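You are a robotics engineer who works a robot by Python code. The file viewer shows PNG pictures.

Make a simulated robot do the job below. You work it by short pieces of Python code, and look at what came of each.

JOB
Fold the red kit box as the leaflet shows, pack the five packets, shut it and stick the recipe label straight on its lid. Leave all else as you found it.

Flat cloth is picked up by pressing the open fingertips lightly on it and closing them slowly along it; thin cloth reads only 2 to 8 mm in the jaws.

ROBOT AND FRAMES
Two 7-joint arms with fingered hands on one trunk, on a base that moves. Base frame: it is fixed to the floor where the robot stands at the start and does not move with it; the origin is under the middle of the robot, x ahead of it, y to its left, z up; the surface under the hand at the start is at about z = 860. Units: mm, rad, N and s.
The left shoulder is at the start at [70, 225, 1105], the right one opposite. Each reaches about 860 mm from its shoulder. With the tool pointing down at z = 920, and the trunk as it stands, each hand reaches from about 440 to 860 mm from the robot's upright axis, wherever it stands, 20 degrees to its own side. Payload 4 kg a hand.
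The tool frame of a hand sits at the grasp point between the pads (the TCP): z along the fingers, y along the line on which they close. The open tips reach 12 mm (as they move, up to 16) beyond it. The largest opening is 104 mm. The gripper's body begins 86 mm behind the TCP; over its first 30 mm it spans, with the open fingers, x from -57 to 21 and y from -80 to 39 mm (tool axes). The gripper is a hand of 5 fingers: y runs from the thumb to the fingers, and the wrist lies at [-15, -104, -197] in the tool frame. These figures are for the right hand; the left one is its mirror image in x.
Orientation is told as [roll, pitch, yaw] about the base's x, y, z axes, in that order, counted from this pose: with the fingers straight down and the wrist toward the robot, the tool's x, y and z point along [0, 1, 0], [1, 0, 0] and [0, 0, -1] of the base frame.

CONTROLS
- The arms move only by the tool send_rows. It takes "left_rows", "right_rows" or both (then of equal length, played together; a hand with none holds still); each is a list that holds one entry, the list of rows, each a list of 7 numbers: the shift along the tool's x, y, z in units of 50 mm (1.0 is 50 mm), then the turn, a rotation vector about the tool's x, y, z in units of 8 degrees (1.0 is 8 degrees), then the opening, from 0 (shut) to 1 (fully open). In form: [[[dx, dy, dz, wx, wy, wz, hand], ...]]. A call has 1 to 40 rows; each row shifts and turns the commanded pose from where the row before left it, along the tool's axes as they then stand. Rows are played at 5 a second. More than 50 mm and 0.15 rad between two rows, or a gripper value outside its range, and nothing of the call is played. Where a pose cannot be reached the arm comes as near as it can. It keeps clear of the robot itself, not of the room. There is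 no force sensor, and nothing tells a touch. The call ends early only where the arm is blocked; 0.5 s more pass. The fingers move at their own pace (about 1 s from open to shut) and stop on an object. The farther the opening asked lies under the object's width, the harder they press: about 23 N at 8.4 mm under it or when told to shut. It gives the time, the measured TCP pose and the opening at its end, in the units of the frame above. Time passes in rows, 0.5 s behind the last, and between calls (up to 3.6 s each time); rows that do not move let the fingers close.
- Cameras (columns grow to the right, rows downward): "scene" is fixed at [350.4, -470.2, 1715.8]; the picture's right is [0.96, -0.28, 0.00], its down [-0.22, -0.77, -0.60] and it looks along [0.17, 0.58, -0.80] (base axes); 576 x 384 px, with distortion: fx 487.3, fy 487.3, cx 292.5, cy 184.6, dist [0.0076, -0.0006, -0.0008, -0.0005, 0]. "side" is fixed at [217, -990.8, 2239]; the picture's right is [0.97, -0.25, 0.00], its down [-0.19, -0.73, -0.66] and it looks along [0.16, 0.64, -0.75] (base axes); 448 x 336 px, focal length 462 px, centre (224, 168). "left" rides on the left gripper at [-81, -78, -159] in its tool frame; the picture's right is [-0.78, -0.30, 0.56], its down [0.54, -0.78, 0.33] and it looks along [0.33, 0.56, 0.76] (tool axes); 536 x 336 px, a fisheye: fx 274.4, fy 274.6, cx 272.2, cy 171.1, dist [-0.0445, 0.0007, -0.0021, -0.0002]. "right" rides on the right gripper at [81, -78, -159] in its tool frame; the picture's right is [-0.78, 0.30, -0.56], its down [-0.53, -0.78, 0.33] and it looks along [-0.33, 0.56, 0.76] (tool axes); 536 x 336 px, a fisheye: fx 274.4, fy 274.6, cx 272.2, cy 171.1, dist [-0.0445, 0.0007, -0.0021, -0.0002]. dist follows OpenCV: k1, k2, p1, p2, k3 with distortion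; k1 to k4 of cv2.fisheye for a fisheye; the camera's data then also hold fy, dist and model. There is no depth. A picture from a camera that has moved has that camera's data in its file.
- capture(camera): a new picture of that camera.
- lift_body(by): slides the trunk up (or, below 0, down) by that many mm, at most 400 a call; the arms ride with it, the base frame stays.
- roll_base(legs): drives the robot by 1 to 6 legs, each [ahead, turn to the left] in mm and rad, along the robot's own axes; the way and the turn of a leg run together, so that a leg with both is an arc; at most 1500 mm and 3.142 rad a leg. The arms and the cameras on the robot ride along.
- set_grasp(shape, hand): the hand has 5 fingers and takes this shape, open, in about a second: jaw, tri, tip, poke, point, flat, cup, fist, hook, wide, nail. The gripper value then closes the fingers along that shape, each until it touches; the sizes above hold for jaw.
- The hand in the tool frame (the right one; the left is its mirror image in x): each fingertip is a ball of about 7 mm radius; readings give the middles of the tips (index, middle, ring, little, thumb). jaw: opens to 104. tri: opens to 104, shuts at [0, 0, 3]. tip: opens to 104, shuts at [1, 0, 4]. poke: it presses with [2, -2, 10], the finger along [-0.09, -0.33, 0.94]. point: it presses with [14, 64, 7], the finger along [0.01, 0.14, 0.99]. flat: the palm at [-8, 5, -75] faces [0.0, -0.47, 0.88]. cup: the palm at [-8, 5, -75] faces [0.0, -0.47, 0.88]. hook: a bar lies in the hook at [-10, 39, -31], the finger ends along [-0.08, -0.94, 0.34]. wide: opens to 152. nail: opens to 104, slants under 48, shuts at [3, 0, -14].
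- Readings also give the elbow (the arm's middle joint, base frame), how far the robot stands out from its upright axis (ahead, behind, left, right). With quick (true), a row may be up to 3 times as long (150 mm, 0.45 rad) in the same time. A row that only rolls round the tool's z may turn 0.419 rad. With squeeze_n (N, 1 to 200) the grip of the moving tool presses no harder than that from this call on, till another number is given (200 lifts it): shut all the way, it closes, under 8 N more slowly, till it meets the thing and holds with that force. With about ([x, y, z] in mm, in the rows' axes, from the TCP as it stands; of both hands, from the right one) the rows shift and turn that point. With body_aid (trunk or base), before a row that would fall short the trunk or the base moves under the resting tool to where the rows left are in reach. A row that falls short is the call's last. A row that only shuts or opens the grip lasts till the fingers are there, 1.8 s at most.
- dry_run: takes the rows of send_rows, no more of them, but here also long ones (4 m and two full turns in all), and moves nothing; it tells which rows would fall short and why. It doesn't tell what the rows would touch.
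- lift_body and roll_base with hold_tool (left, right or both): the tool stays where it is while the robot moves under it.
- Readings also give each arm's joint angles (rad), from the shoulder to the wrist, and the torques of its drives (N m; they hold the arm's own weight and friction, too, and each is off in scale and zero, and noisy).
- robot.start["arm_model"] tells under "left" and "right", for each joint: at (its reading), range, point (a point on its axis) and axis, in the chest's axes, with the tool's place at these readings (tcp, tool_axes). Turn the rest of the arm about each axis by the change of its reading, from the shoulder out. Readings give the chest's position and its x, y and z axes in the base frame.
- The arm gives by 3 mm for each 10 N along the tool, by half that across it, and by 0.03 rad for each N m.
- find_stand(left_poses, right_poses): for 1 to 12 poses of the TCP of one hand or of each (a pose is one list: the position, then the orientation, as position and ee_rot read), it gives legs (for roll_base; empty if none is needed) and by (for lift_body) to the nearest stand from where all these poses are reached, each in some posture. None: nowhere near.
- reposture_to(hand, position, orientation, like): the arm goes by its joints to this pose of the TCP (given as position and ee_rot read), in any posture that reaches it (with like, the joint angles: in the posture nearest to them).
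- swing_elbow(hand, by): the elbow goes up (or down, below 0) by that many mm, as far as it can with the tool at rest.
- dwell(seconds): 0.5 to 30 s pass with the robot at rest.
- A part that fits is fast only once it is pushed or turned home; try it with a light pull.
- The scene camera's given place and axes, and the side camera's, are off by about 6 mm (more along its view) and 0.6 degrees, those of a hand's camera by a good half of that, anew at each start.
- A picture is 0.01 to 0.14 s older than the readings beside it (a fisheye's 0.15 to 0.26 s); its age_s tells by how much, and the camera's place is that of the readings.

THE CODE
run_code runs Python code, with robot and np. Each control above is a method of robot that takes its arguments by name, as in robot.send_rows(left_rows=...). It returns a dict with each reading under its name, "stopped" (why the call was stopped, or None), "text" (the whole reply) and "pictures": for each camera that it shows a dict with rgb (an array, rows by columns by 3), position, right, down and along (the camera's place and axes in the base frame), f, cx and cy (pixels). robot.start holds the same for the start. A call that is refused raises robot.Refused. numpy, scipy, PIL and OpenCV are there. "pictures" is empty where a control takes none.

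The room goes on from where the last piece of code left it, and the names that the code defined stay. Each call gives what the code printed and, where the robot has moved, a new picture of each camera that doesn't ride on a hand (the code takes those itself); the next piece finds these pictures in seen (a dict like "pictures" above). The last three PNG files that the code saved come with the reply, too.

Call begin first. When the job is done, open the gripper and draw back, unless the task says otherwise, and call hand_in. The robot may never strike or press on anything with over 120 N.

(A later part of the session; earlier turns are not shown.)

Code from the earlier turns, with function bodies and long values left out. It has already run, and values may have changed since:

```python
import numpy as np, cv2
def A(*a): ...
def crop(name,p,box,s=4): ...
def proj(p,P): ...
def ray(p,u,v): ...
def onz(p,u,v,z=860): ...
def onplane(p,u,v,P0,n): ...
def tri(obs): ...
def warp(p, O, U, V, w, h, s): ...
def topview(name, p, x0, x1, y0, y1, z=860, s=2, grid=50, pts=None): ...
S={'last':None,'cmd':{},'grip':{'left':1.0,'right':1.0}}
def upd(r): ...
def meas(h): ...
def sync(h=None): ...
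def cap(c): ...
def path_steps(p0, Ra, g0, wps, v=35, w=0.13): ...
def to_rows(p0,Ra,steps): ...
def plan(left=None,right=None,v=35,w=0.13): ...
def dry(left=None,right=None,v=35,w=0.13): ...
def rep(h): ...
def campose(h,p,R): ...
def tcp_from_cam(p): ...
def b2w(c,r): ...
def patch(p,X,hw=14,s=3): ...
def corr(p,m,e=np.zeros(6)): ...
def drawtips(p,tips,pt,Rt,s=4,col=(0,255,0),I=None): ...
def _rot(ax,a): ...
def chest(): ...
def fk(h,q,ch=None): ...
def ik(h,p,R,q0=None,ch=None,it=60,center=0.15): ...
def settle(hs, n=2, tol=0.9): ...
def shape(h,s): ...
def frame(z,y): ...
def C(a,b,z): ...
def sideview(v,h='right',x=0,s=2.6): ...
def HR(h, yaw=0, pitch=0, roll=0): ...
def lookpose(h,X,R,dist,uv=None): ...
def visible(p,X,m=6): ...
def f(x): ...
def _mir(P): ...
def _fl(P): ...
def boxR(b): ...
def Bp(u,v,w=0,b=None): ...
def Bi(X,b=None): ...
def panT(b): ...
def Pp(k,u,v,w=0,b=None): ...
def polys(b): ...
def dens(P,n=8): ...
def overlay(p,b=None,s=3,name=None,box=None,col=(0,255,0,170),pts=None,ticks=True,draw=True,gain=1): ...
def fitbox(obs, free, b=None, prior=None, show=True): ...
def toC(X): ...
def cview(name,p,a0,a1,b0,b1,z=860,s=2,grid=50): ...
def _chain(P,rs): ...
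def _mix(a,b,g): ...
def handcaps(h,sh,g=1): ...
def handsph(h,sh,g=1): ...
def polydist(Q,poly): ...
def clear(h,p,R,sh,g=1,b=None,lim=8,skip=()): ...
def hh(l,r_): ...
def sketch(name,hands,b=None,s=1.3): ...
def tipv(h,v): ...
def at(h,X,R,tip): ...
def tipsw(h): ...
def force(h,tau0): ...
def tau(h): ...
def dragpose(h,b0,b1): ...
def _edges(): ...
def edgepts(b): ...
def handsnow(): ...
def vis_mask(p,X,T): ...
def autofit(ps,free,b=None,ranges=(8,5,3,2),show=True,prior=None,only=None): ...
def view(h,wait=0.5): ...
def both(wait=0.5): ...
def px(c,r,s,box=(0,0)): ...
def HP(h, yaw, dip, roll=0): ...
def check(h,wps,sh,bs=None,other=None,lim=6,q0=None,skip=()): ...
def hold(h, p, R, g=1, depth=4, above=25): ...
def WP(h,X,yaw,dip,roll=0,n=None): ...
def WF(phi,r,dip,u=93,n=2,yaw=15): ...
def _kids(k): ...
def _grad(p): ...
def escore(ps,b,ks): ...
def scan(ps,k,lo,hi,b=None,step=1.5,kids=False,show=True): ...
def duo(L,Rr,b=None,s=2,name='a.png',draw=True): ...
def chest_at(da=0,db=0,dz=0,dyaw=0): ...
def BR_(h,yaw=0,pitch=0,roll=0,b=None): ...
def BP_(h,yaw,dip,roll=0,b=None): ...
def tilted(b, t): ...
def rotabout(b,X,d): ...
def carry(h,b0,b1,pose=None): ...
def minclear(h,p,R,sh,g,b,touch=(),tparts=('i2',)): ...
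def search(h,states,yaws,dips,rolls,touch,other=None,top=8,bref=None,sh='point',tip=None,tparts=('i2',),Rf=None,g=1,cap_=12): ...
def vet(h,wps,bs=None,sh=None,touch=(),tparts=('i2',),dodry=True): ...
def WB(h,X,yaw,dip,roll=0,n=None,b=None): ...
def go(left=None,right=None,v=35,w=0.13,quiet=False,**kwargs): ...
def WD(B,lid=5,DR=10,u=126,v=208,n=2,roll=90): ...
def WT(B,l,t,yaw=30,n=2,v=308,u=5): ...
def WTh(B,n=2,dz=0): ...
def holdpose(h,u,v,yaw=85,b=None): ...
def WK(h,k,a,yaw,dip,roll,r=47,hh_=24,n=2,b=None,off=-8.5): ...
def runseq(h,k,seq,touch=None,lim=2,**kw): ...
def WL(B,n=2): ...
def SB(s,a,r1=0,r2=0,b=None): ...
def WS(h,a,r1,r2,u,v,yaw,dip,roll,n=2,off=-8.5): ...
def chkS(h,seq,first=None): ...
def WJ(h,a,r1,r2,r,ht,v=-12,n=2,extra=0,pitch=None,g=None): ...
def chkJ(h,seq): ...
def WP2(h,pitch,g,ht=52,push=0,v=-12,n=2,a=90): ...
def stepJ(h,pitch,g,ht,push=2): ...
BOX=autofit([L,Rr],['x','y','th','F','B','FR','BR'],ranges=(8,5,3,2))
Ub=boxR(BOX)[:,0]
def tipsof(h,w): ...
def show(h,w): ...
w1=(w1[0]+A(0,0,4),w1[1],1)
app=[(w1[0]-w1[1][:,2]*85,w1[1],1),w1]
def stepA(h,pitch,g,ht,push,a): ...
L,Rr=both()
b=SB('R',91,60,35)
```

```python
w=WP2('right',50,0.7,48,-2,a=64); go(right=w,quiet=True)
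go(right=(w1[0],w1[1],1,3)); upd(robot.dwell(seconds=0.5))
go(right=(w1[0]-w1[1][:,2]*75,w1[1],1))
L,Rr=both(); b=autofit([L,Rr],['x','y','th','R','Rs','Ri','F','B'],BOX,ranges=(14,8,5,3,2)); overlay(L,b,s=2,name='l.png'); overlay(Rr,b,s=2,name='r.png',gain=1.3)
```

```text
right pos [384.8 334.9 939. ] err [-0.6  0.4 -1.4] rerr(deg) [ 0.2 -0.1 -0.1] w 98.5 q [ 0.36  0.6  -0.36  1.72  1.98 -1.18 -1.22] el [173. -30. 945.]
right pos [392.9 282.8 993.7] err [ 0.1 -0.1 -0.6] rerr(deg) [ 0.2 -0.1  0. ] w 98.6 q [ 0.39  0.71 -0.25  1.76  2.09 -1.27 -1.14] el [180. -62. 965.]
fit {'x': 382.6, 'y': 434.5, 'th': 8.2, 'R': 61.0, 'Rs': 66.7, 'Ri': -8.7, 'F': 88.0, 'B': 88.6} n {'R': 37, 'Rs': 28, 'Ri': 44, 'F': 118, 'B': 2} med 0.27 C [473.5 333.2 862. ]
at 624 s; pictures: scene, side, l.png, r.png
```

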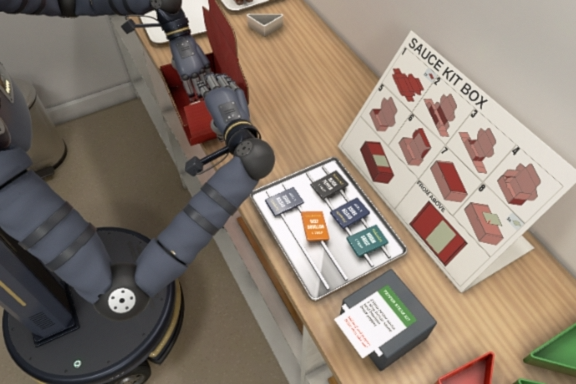

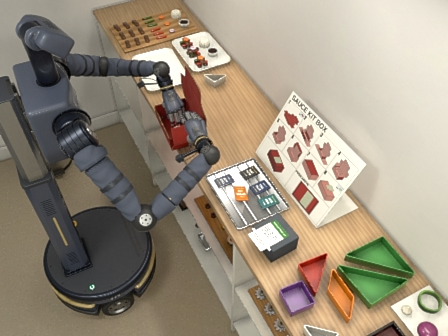

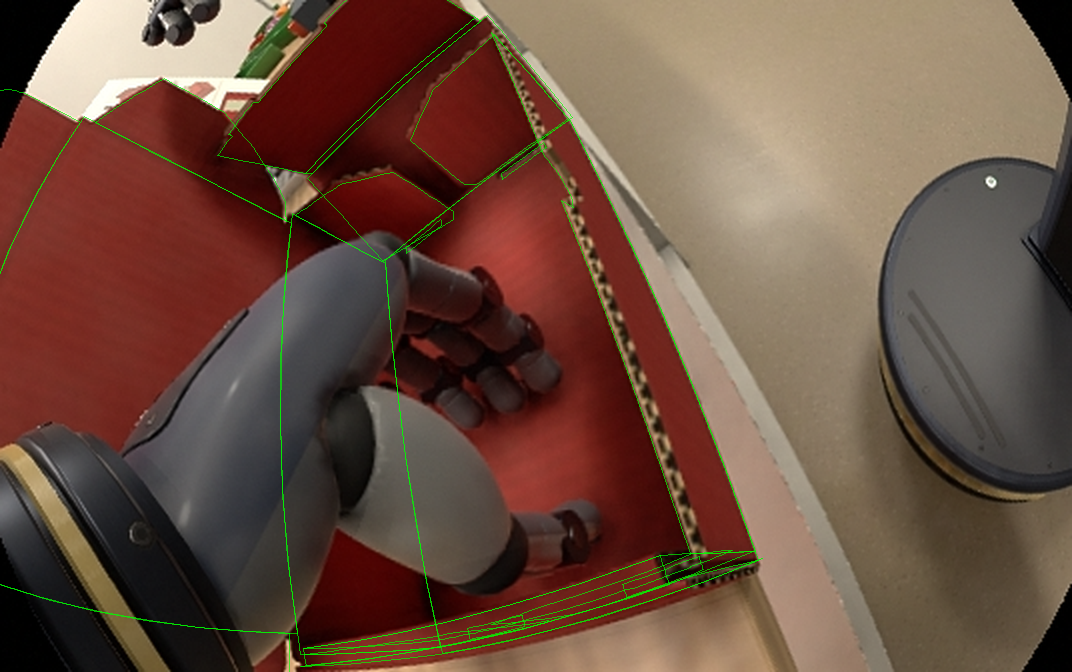

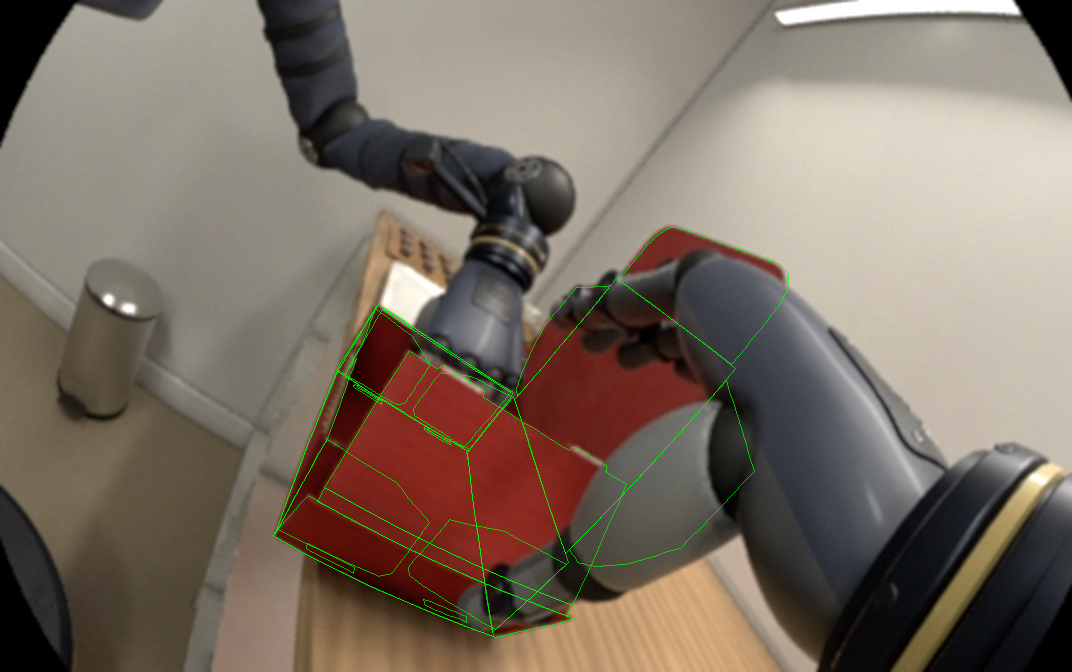

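```python
BOX.update(x=382.7,y=435.8,R=61,Rs=66,Ri=-8)
p,R=S['cmd']['right']
def WF(h,u,w,pitch,g,v=-12,n=2):
    sg=-1 if h=='left' else 1; R=BR_(h,90,pitch); return (Bp(sg*u,v,w)-R@A(0,7+52*g,3.5),R,float(g),n)
a0=WF('right',150,115,52,0.37); a1=WF('right',130,98,52,0.37)
go(right=(p+Ub*15+A(0,0,15),R,0.37,3),quiet=True); upd(robot.dwell(seconds=0.5))
print(vet('right',[a0,a1]))
go(right=[a0,a1,WF('right',117,90,54,0.37),WP2('right',55,0.37,52,0,a=66)])
print(Bi(tipsw('right'))[[0,1,4]].round(1).tolist())
L=view('left'); overlay(L,SB('R',68,70,15),s=2,name='c.png')
go(right=[WP2('right',48,0.37,52,0,a=78),WP2('right',42,0.37,52,3)])
print(Bi(tipsw('right'))[[0,1,4]].round(1).tolist())
L,Rr=both(); b=SB('R',91,60,25); overlay(L,b,s=2,name='l.png'); overlay(Rr,b,s=2,name='r.png',gain=1.3)
```

```text
vet right min (0.3, 'Ri:m2', 3) of 4 hands 127.9
0.3
right pos [389.  312.4 928.7] err [ 0.5  0.8 -1.6] rerr(deg) [-0.1 -0.  -0.1] w 39.6 q [ 0.27  0.54 -0.24  1.59  2.14 -1.29 -1.41] el [149. -21. 926.]
[[104.9, -17.4, 85.5], [104.2, -0.7, 87.0], [135.5, -11.6, 43.1]]
right pos [384.8 339.4 935.1] err [ 0.4 -0.4  0.6] rerr(deg) [-0.1 -0.4 -0.2] w 39.2 q [ 0.37  0.61 -0.39  1.73  1.94 -1.16 -1.19] el [177. -32. 946.]
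[[73.8, -17.8, 87.3], [73.9, -0.2, 87.3], [114.3, -12.1, 52.5]]
at 630 s; pictures: scene, side, c.png, l.png, r.png
```

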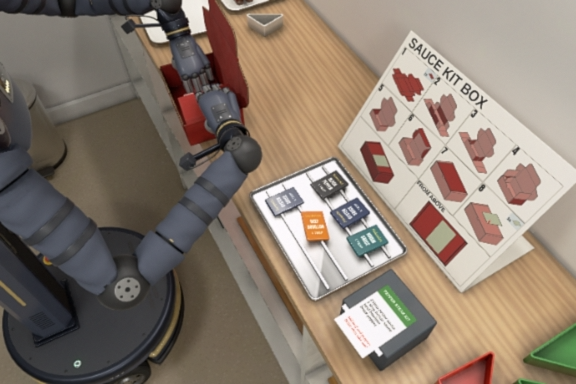

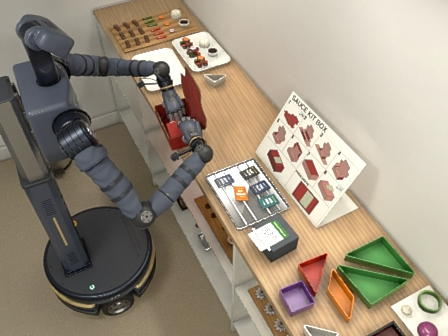

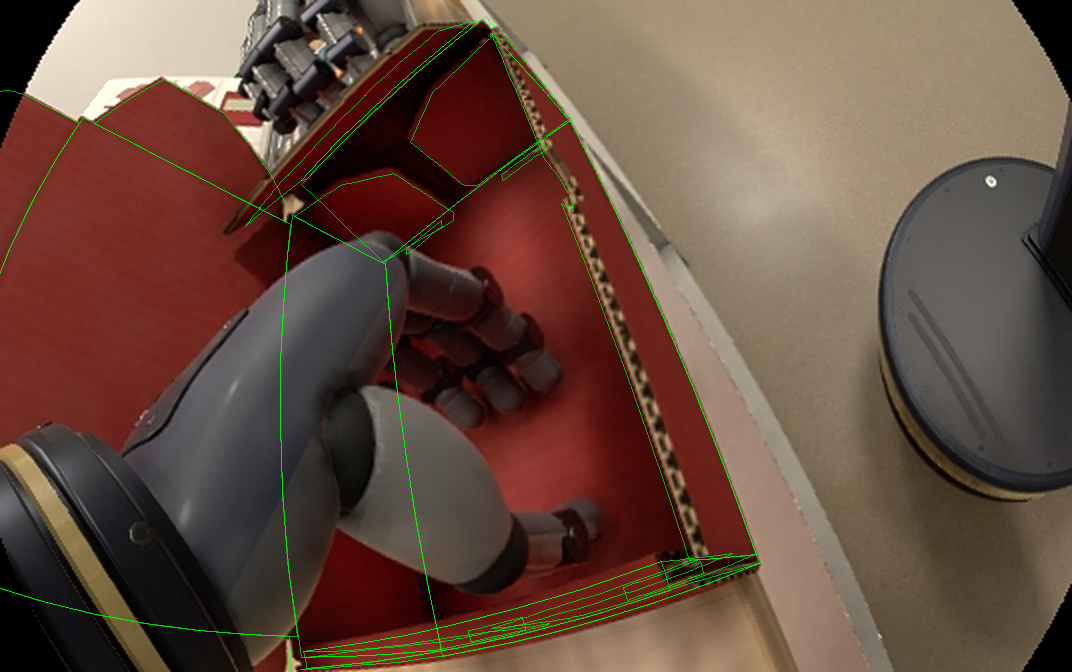

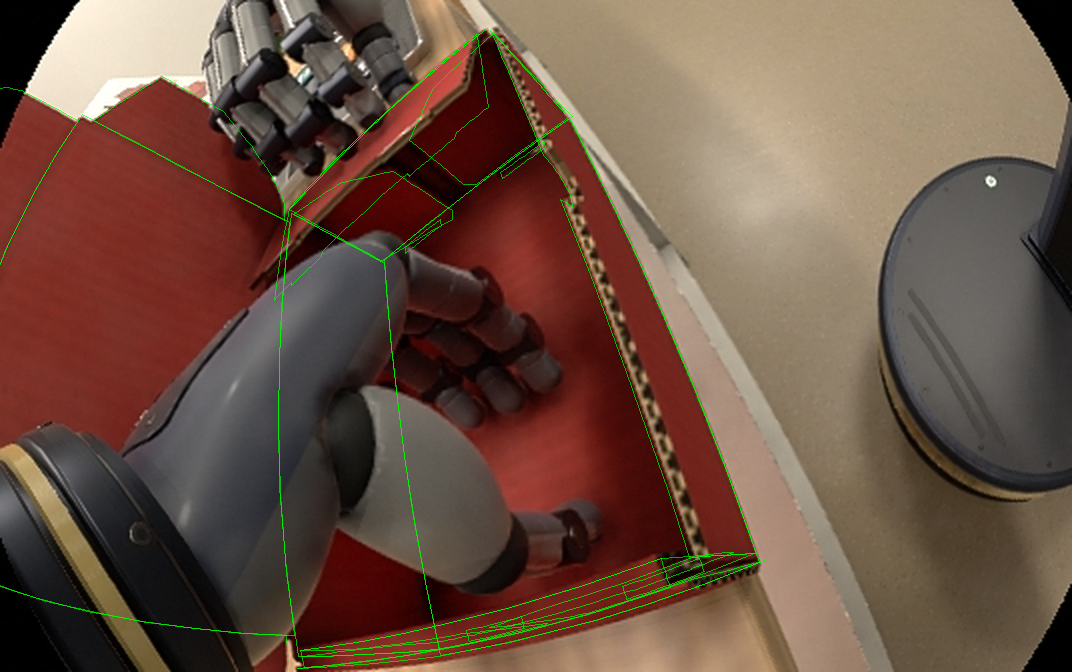

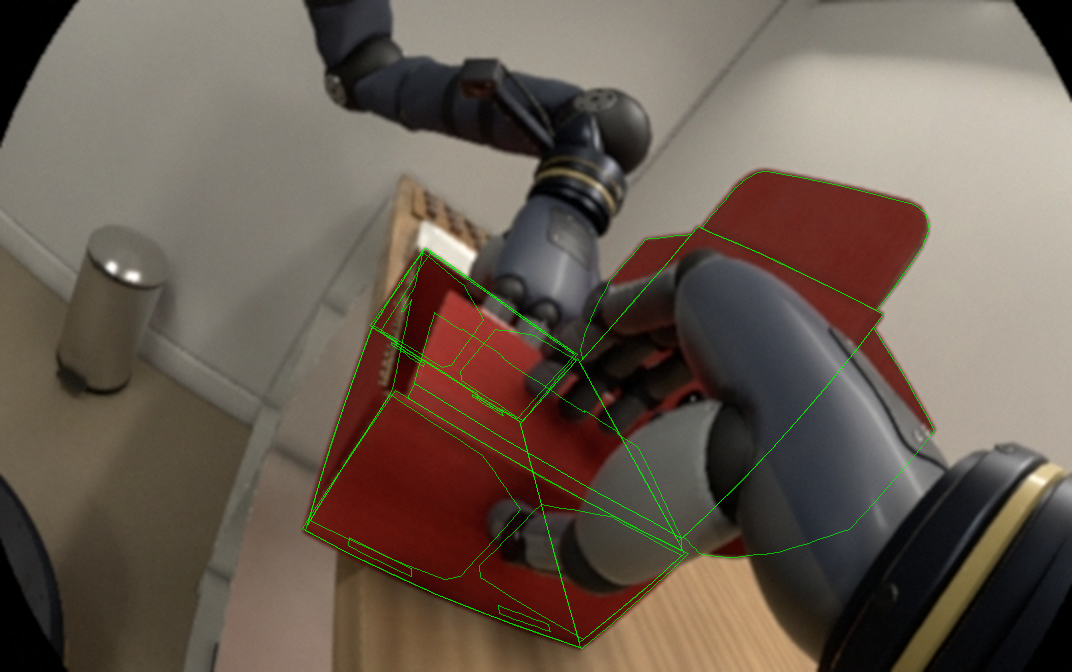

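```python
go(right=[WP2('right',25,0.37,52,3),WP2('right',10,0.37,51,3),WP2('right',-3,0.37,49,2),WP2('right',-4,0.37,43,2)])
print(S['last']['right_gripper_width'],Bi(tipsw('right'))[[0,1,4]].round(1).tolist())
L=view('left'); overlay(L,SB('R',91,80,50),s=2,name='c.png')
stepJ('right',-4,0.28,39); stepJ('right',-4,0.2,36); stepJ('right',-3,0.13,34)
L,Rr=both(); b=SB('R',91,90,75); overlay(L,b,s=2,name='l.png'); overlay(Rr,b,s=2,name='r.png',gain=1.3)
```

```text
right pos [382.8 348.3 906.6] err [-0.4  0.4  0.5] rerr(deg) [-0.1 -0.3  0. ] w 38.2 q [ 0.82  0.57 -0.84  1.83  1.32 -1.45 -0.55] el [ 273.    3. 1008.]
38.2 [[61.2, -18.5, 38.7], [60.1, -1.3, 37.3], [114.4, -12.9, 43.7]]
0.28 28.5 [[72.0, -18.6, 34.5], [70.9, -2.2, 35.2], [112.5, -13.1, 38.0]]
0.2 22.7 [[77.8, -19.3, 34.7], [77.0, -1.6, 35.4], [111.5, -13.2, 39.0]]
0.13 19.5 [[81.3, -18.1, 34.0], [80.8, -1.4, 34.6], [112.1, -13.1, 36.6]]
at 639 s; pictures: scene, side, c.png, l.png, r.png
```

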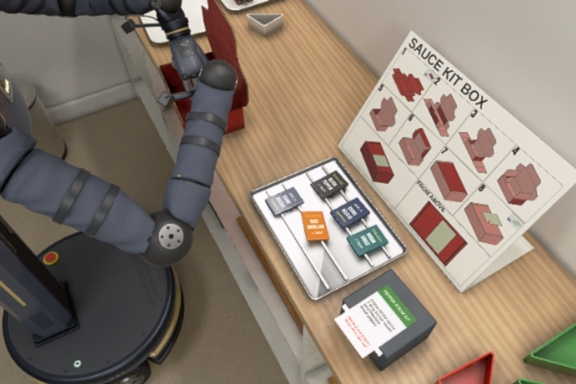

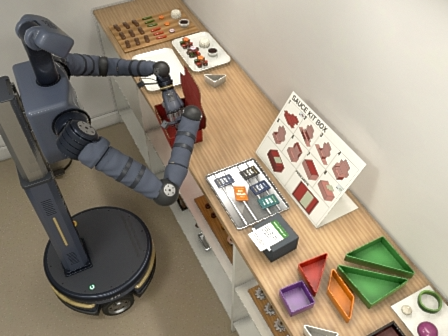

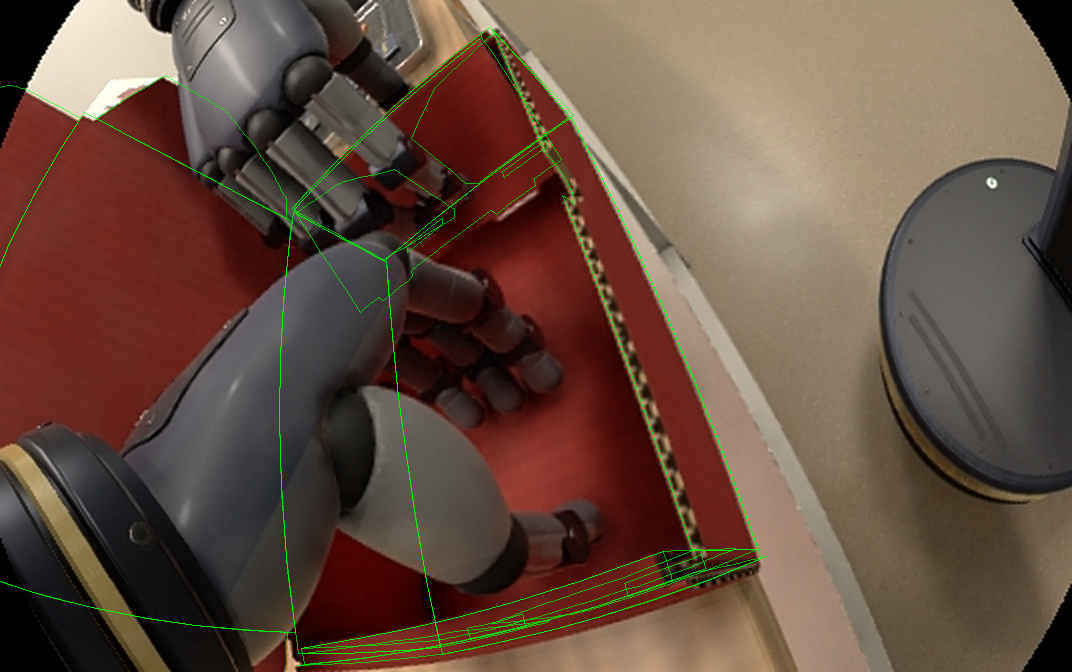

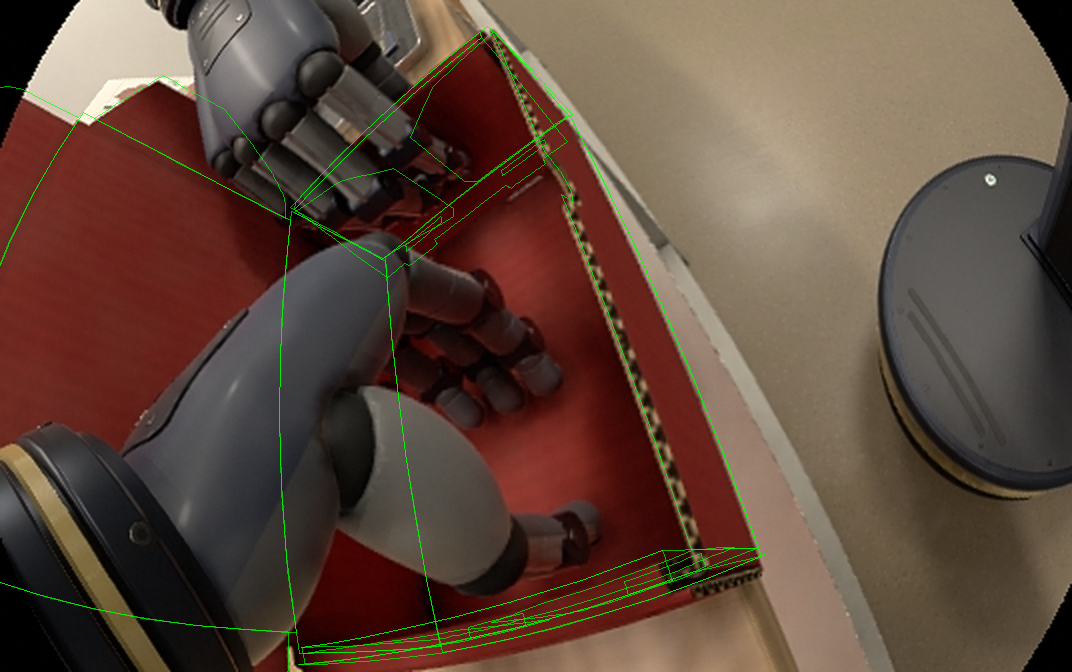

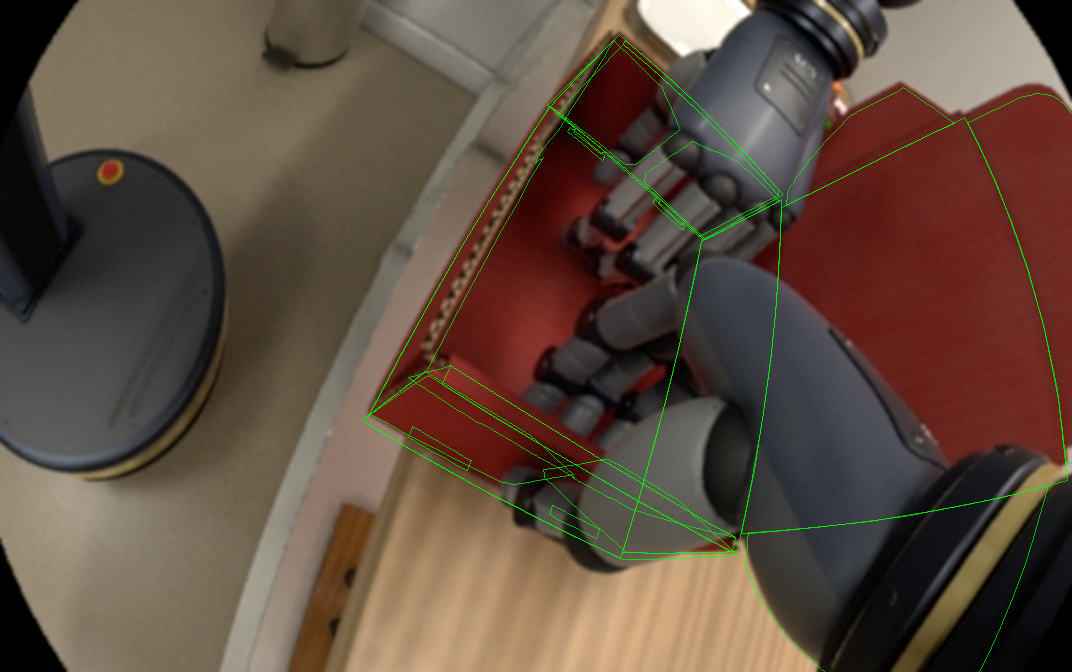

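```python
b=autofit([L,Rr],['x','y','th','F','B','L'],SB('R',91,90,70),only=['F','lid','T','DR','DL','L','Ls','B']); overlay(L,b,s=2,name='c.png')
print(Bi(Bp(0,0,0,b)))
BOX.update(x=b['x'],y=b['y'],th=b['th'],R=90,Rs=90,Ri=70)
Ub=boxR(BOX)[:,0]; Vb=boxR(BOX)[:,1]
print(Bi(tipsw('right'))[[0,1,4]].round(1).tolist())
```

```text
fit {'x': 382.9, 'y': 441.8, 'th': 8.3, 'F': 87.3, 'B': 89.3, 'L': 97.1} n {'F': 97, 'B': 1, 'L': 29} med 0.14 C [475.5 340.3 862. ]
[-5.953  1.047  0.   ]
[[87.2, -19.2, 33.9], [86.8, -2.4, 34.5], [118.0, -14.2, 36.5]]
at 639 s; pictures: c.png
```

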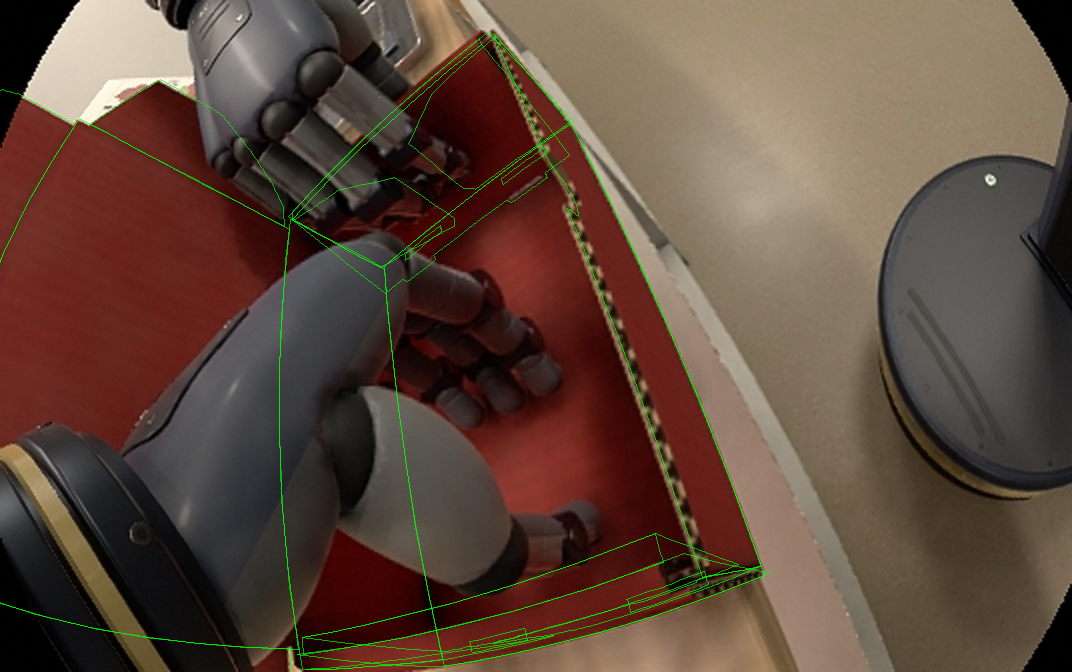

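```python
stepJ('right',-2,0.25,35,0)
stepJ('right',0,0.32,16,0)
stepJ('right',0,0.24,15,1); stepJ('right',1,0.15,15,0); stepJ('right',2,0.06,15,0)
L=view('left',0); overlay(L,s=2,name='c.png',draw=False)
stepJ('right',2,0,15,-2)
L,Rr=both(); b=SB('R',90,90,90); overlay(L,b,s=2,name='l.png'); overlay(Rr,b,s=2,name='r.png',gain=1.3); rep('right')
```

```text
0.25 27.4 [[75.8, -17.7, 31.3], [75.2, -0.6, 32.7], [118.0, -11.5, 34.8]]
0.32 32.3 [[74.2, -17.2, 15.5], [72.5, 0.7, 15.8], [118.4, -11.4, 15.8]]
0.24 26.0 [[78.4, -18.5, 14.3], [77.5, -2.1, 14.6], [117.6, -10.5, 15.1]]
0.15 20.5 [[85.0, -17.1, 13.9], [84.8, -1.1, 14.7], [116.5, -11.8, 15.0]]
0.06 8.4 [[98.8, -18.3, 15.1], [98.0, -1.8, 14.8], [118.6, -12.8, 15.0]]
0 7.3 [[98.2, -18.9, 14.1], [97.9, -2.4, 14.7], [117.2, -13.6, 14.3]]
right pos [384.9 333.6 879. ] err [-2.1  2.9 -1.3] rerr(deg) [ 0.1 -0.1  0.5] w 7.3 q [ 0.71  0.63 -0.78  1.81  1.38 -1.33 -0.7 ] el [246. -21. 994.]
at 651 s; pictures: scene, side, c.png, l.png, r.png
```

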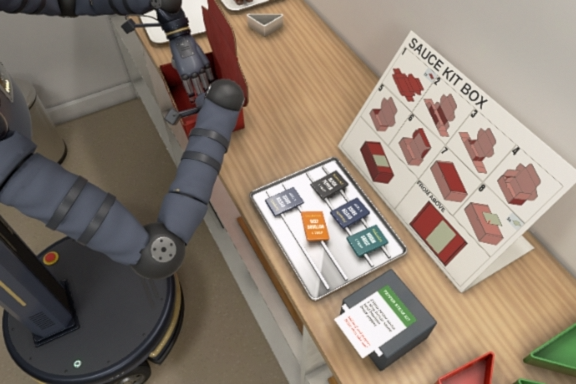

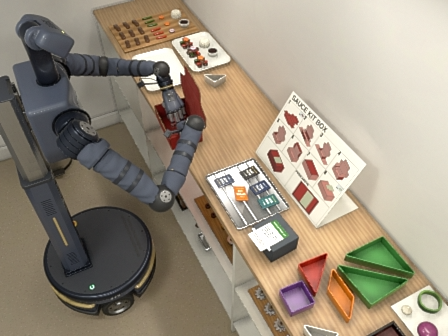

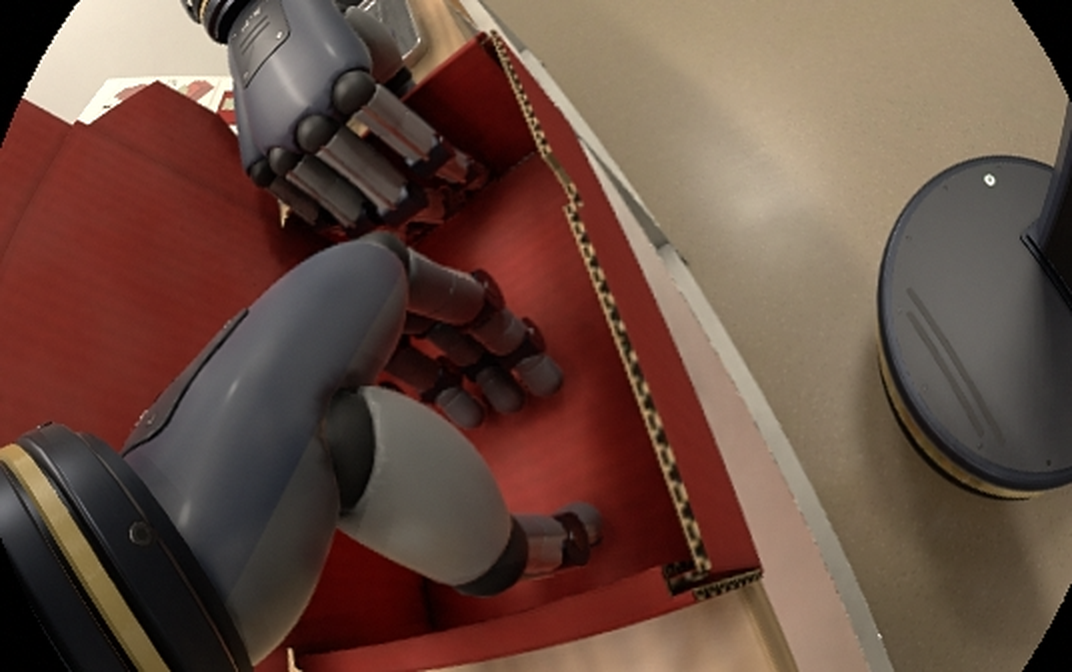

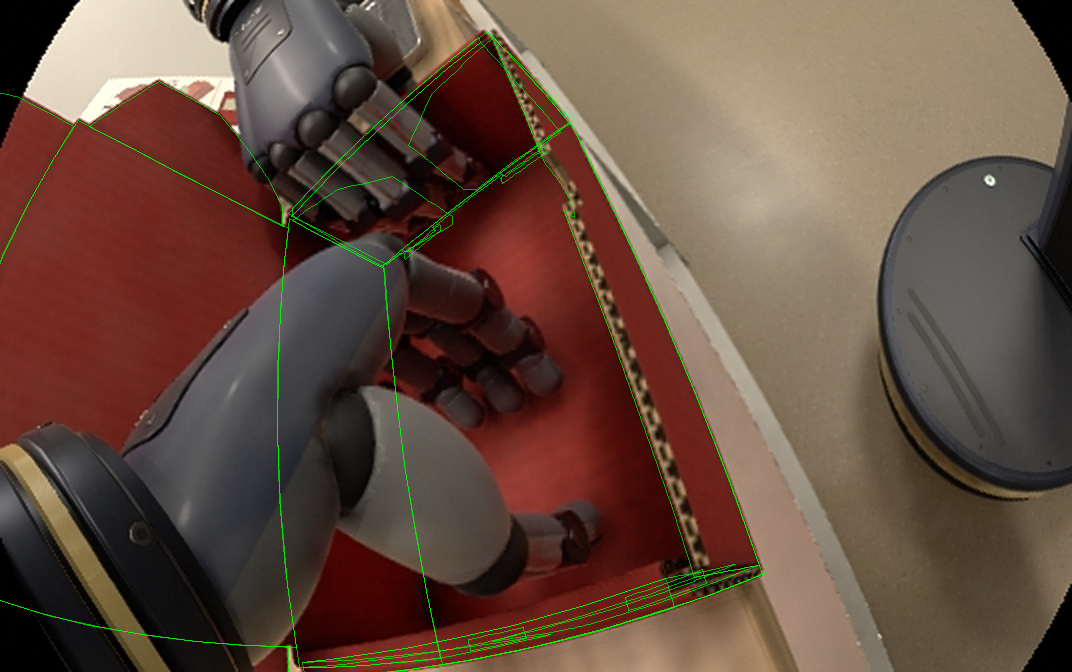

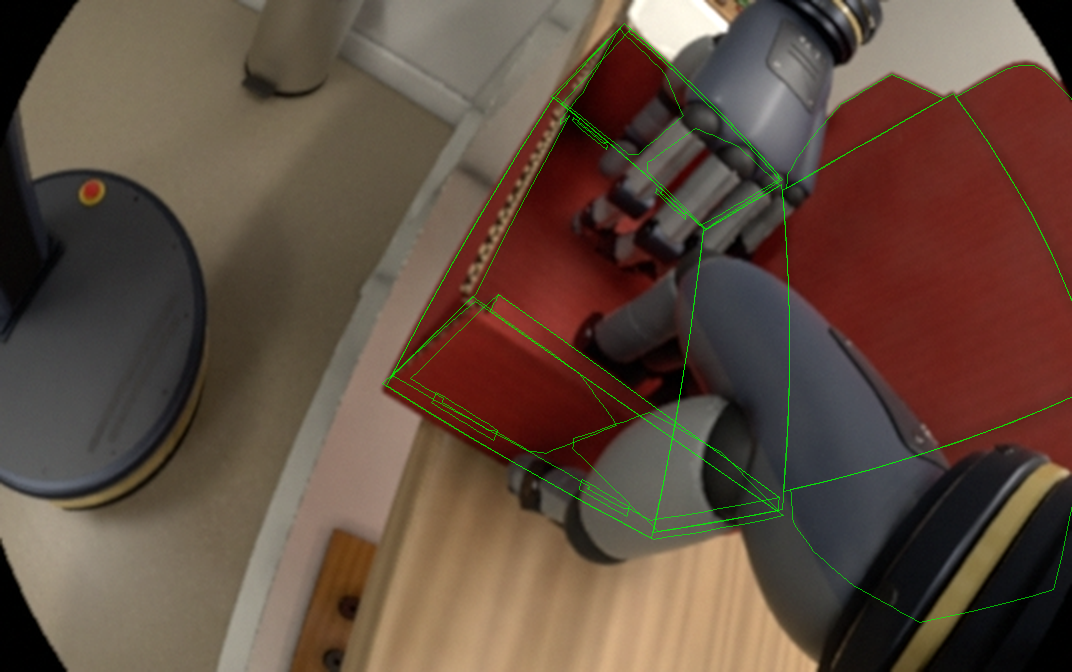

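```python
p,R=S['cmd']['right']; pm,_=meas('right')
BOX.update(R=90,Rs=90,Ri=90,BR=90,FR=90)
go(right=(Bp(107,-12,19),BR_('right',90,0),0.35,3)); upd(robot.dwell(seconds=0.5))
go(right=(Bp(107,-12,95),BR_('right',90,0),0.35))
L,Rr=both(); b=autofit([L,Rr],['x','y','th','F','B','R'],BOX,only=['F','lid','T','DR','DL','R','Rs','B']); overlay(L,b,s=2,name='l.png',draw=False); overlay(Rr,b,s=2,name='r.png',gain=1.3); crop('c.png',L,(130,0,310,150),6)
```

```text
right pos [385.4 334.8 880.6] err [-1.1  0.6 -0.4] rerr(deg) [-0.3 -0.   0. ] w 28.8 q [ 0.73  0.62 -0.81  1.81  1.35 -1.36 -0.66] el [251. -16. 997.]
right pos [387.3 336.2 957.5] err [0.8 2.  0.5] rerr(deg) [-0.2 -0.   0.1] w 37.1 q [ 0.87  0.61 -0.76  1.87  1.44 -1.48 -0.55] el [ 275.   -9. 1026.]
fit {'x': 382.8, 'y': 440.3, 'th': 8.5, 'F': 88.5, 'B': 88.9, 'R': 92.8} n {'F': 119, 'B': 4, 'R': 30} med 0.25 C [475.  338.8 862. ]
at 654 s; pictures: scene, side, l.png, r.png, c.png
```

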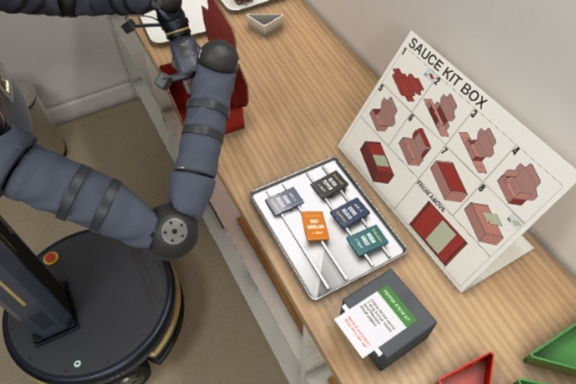

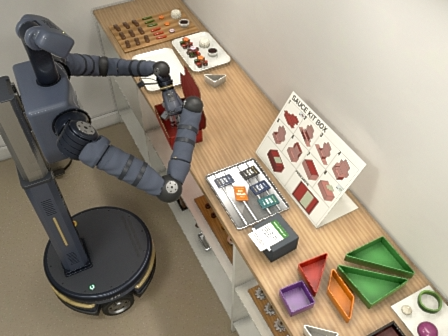

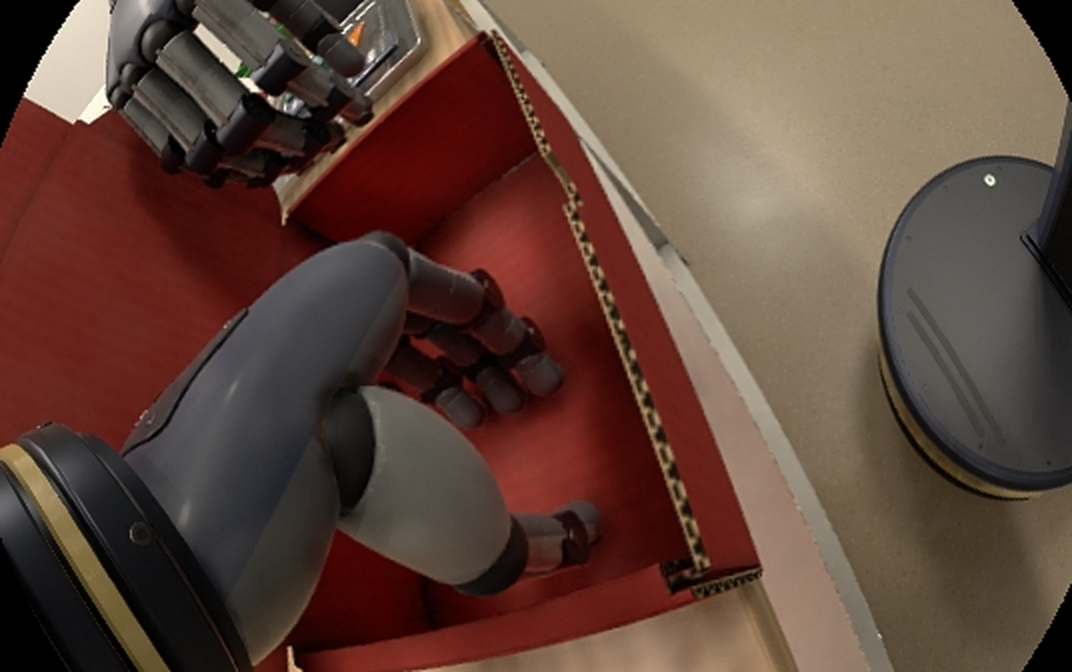

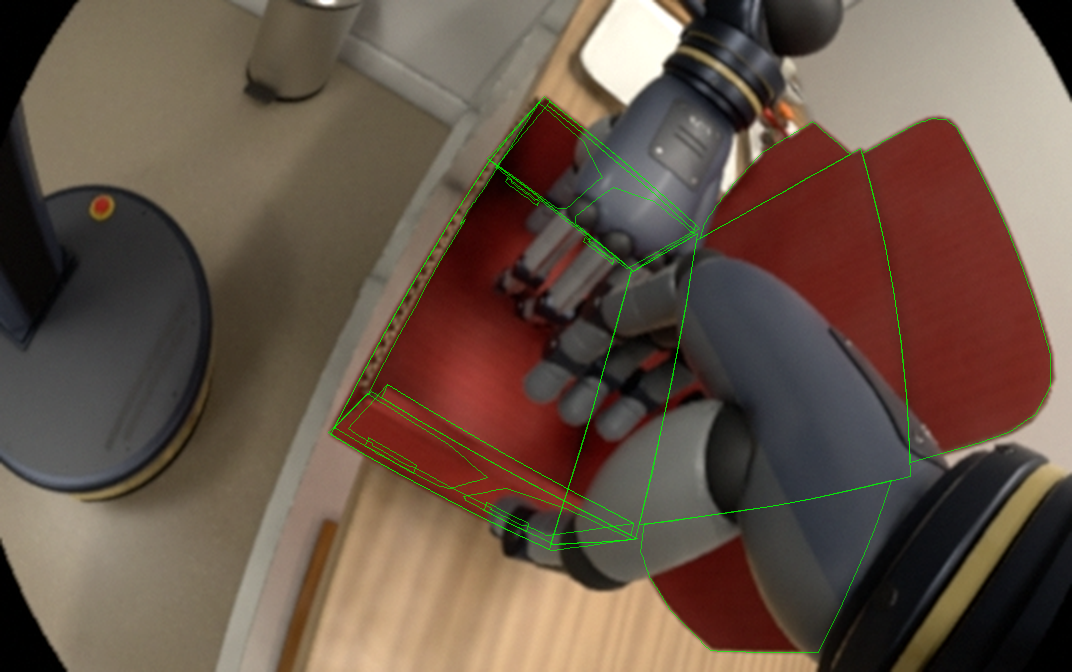

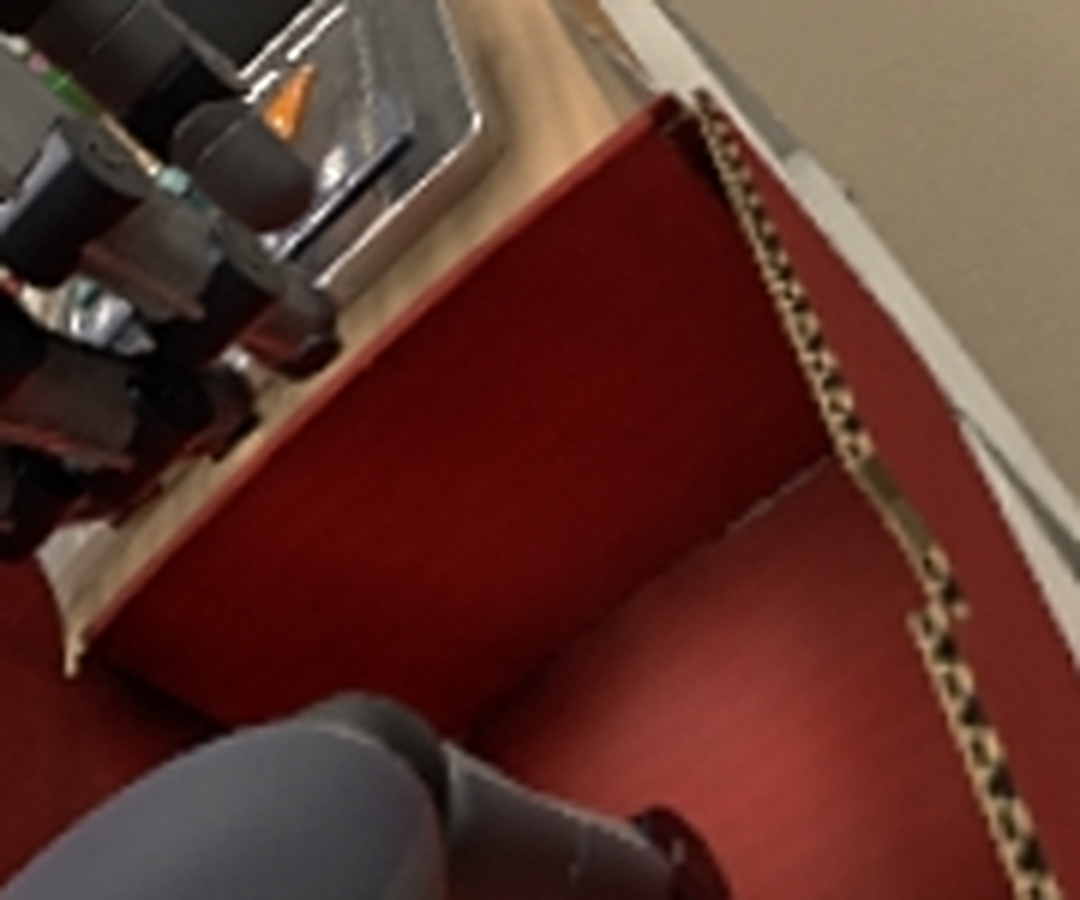

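```python
BOX.update(x=b['x'],y=b['y'],th=b['th'],F=88,B=88.9,R=91)
Ub=boxR(BOX)[:,0]; Vb=boxR(BOX)[:,1]
p,R=S['cmd']['left']
RL=BR_('left',90,0); RR=BR_('right',90,0)
wl=[(p+A(0,0,15),R,0.4,2),(Bp(-50,-15,95),R,0.35),(Bp(-106,-12,95),RL,0.35)]
print(vet('left',wl[1:])); go(left=wl)
pl,pr_=Bp(-106,-12,45),Bp(105,-12,45)
go(left=(pl,RL,0.35),right=(pr_,RR,0.35)); settle(['left','right'])
b1=dict(BOX); c=C(522,330,862); b1.update(x=c[0],y=c[1],th=13.5)
wl=carry('left',BOX,b1); wr=carry('right',BOX,b1)
dry(left=(*wl,0),right=(*wr,0))
go(left=(pl,RL,0),right=(pr_,RR,0),squeeze_n=12); upd(robot.dwell(seconds=0.5))
print(S['last']['left_gripper_width'],S['last']['right_gripper_width'])
```

```text
vet left min (2.0, 'base:m2', 0) of 11 hands 54.7
2.0
left pos [356.9 541.1 957.4] err [ 1.6 -2.3  0.4] rerr(deg) [-0.   0.1 -0.1] w 39.5 q [ 0.91  0.68 -0.78  1.78  1.57 -1.5  -0.74] el [ 110.  801. 1043.]
left pos [355.9 545.8 905.3] err [ 0.6  2.4 -1.7] rerr(deg) [-0.   0.1 -0.1] w 39.5 q [ 0.82  0.68 -0.81  1.75  1.52 -1.43 -0.83] el [  93.  796. 1024.]
right pos [386.4 335.9 908.1] err [0.  1.2 1.1] rerr(deg) [-0.2  0.1 -0. ] w 37.1 q [ 0.78  0.62 -0.79  1.84  1.38 -1.4  -0.61] el [ 259.  -14. 1005.]
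DRY: every row is in reach
left fingertips at the last pose, as now bent (base frame): [[395.0, 516.0, 904.0], [410.0, 520.0, 904.0], [428.0, 524.0, 908.0], [443.0, 526.0, 920.0], [389.0, 568.0, 906.0]]
right fingertips at the last pose, as now bent (base frame): [[431.0, 361.0, 903.0], [447.0, 365.0, 903.0], [463.0, 370.0, 907.0], [477.0, 375.0, 920.0], [449.0, 313.0, 904.0]]
left pos [356.9 543.2 906.2] err [ 1.6 -0.2 -0.8] rerr(deg) [-0.1  0.1 -0.2] w 5.1 q [ 0.82  0.68 -0.81  1.75  1.52 -1.43 -0.82] el [  94.  796. 1026.]
right pos [386.1 337.  906.9] err [-0.3  2.3 -0.1] rerr(deg) [-0.1  0.1  0.3] w 4.7 q [ 0.78  0.62 -0.79  1.84  1.38 -1.4  -0.62] el [ 260.  -11. 1008.]
5.1 4.7
at 662 s; pictures: scene, side
```

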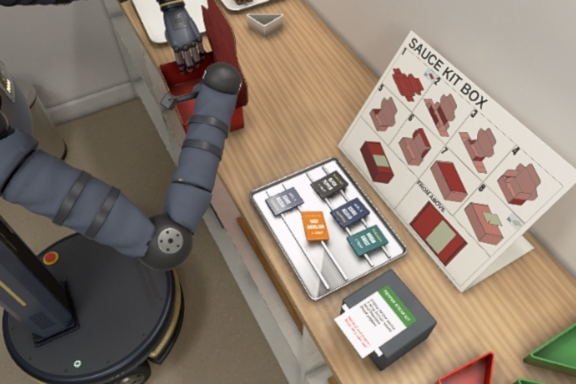

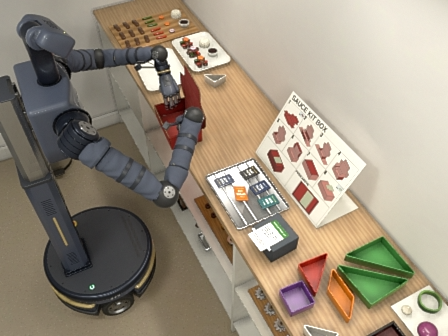

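```python
go(left=(wl[0]+A(0,0,1),wl[1],0,6),right=(wr[0]+A(0,0,1),wr[1],0,6))
BOX.update(x=b1['x'],y=b1['y'],th=b1['th']); Ub=boxR(BOX)[:,0]; Vb=boxR(BOX)[:,1]
go(left=(wl[0],wl[1],0.35,2),right=(wr[0],wr[1],0.35,2),squeeze_n=200,quiet=True); upd(robot.dwell(seconds=0.5))
go(left=(wl[0]+A(0,0,70),wl[1],0.35),right=(wr[0]+A(0,0,70),wr[1],0.35))
L,Rr=both(); b=autofit([L,Rr],['x','y','th','F','B','R','L','lid'],BOX,only=['F','lid','T','DR','DL','R','Rs','L','Ls','B']); overlay(L,b,s=2,name='l.png'); overlay(Rr,b,s=2,name='r.png',gain=1.3)
```

```text
left pos [393.  541.9 908. ] err [-1.1 -1.1  0. ] rerr(deg) [-0.4  0.3 -0.5] w 4.4 q [ 0.87  0.61 -0.81  1.63  1.48 -1.41 -0.8 ] el [ 117.  783. 1023.]
right pos [440.7 339.1 910.1] err [-2.7  1.3  2.1] rerr(deg) [-0.1  0.   0.5] w 3.6 q [ 0.88  0.53 -0.8   1.57  1.45 -1.47 -0.85] el [ 284.   21. 1021.]
left pos [393.7 543.1 977.1] err [-0.4  0.1  0.1] rerr(deg) [-0.2  0.1 -0.3] w 38.0 q [ 0.99  0.61 -0.77  1.66  1.54 -1.52 -0.7 ] el [ 131.  784. 1053.]
right pos [445.8 340.  976.6] err [ 2.4  2.2 -0.4] rerr(deg) [-0.4 -0.1  0.1] w 35.2 q [ 1.    0.52 -0.76  1.6   1.51 -1.57 -0.75] el [ 303.   21. 1046.]
fit {'x': 434.0, 'y': 445.0, 'th': 13.7, 'F': 84.5, 'B': 92.1, 'R': 89.2, 'L': 88.5, 'lid': -3.7} n {'F': 113, 'B': 2, 'R': 15, 'L': 21, 'lid': 0} med 0.25 C [525.9 331.4 862. ]
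at 667 s; pictures: scene, side, l.png, r.png
```

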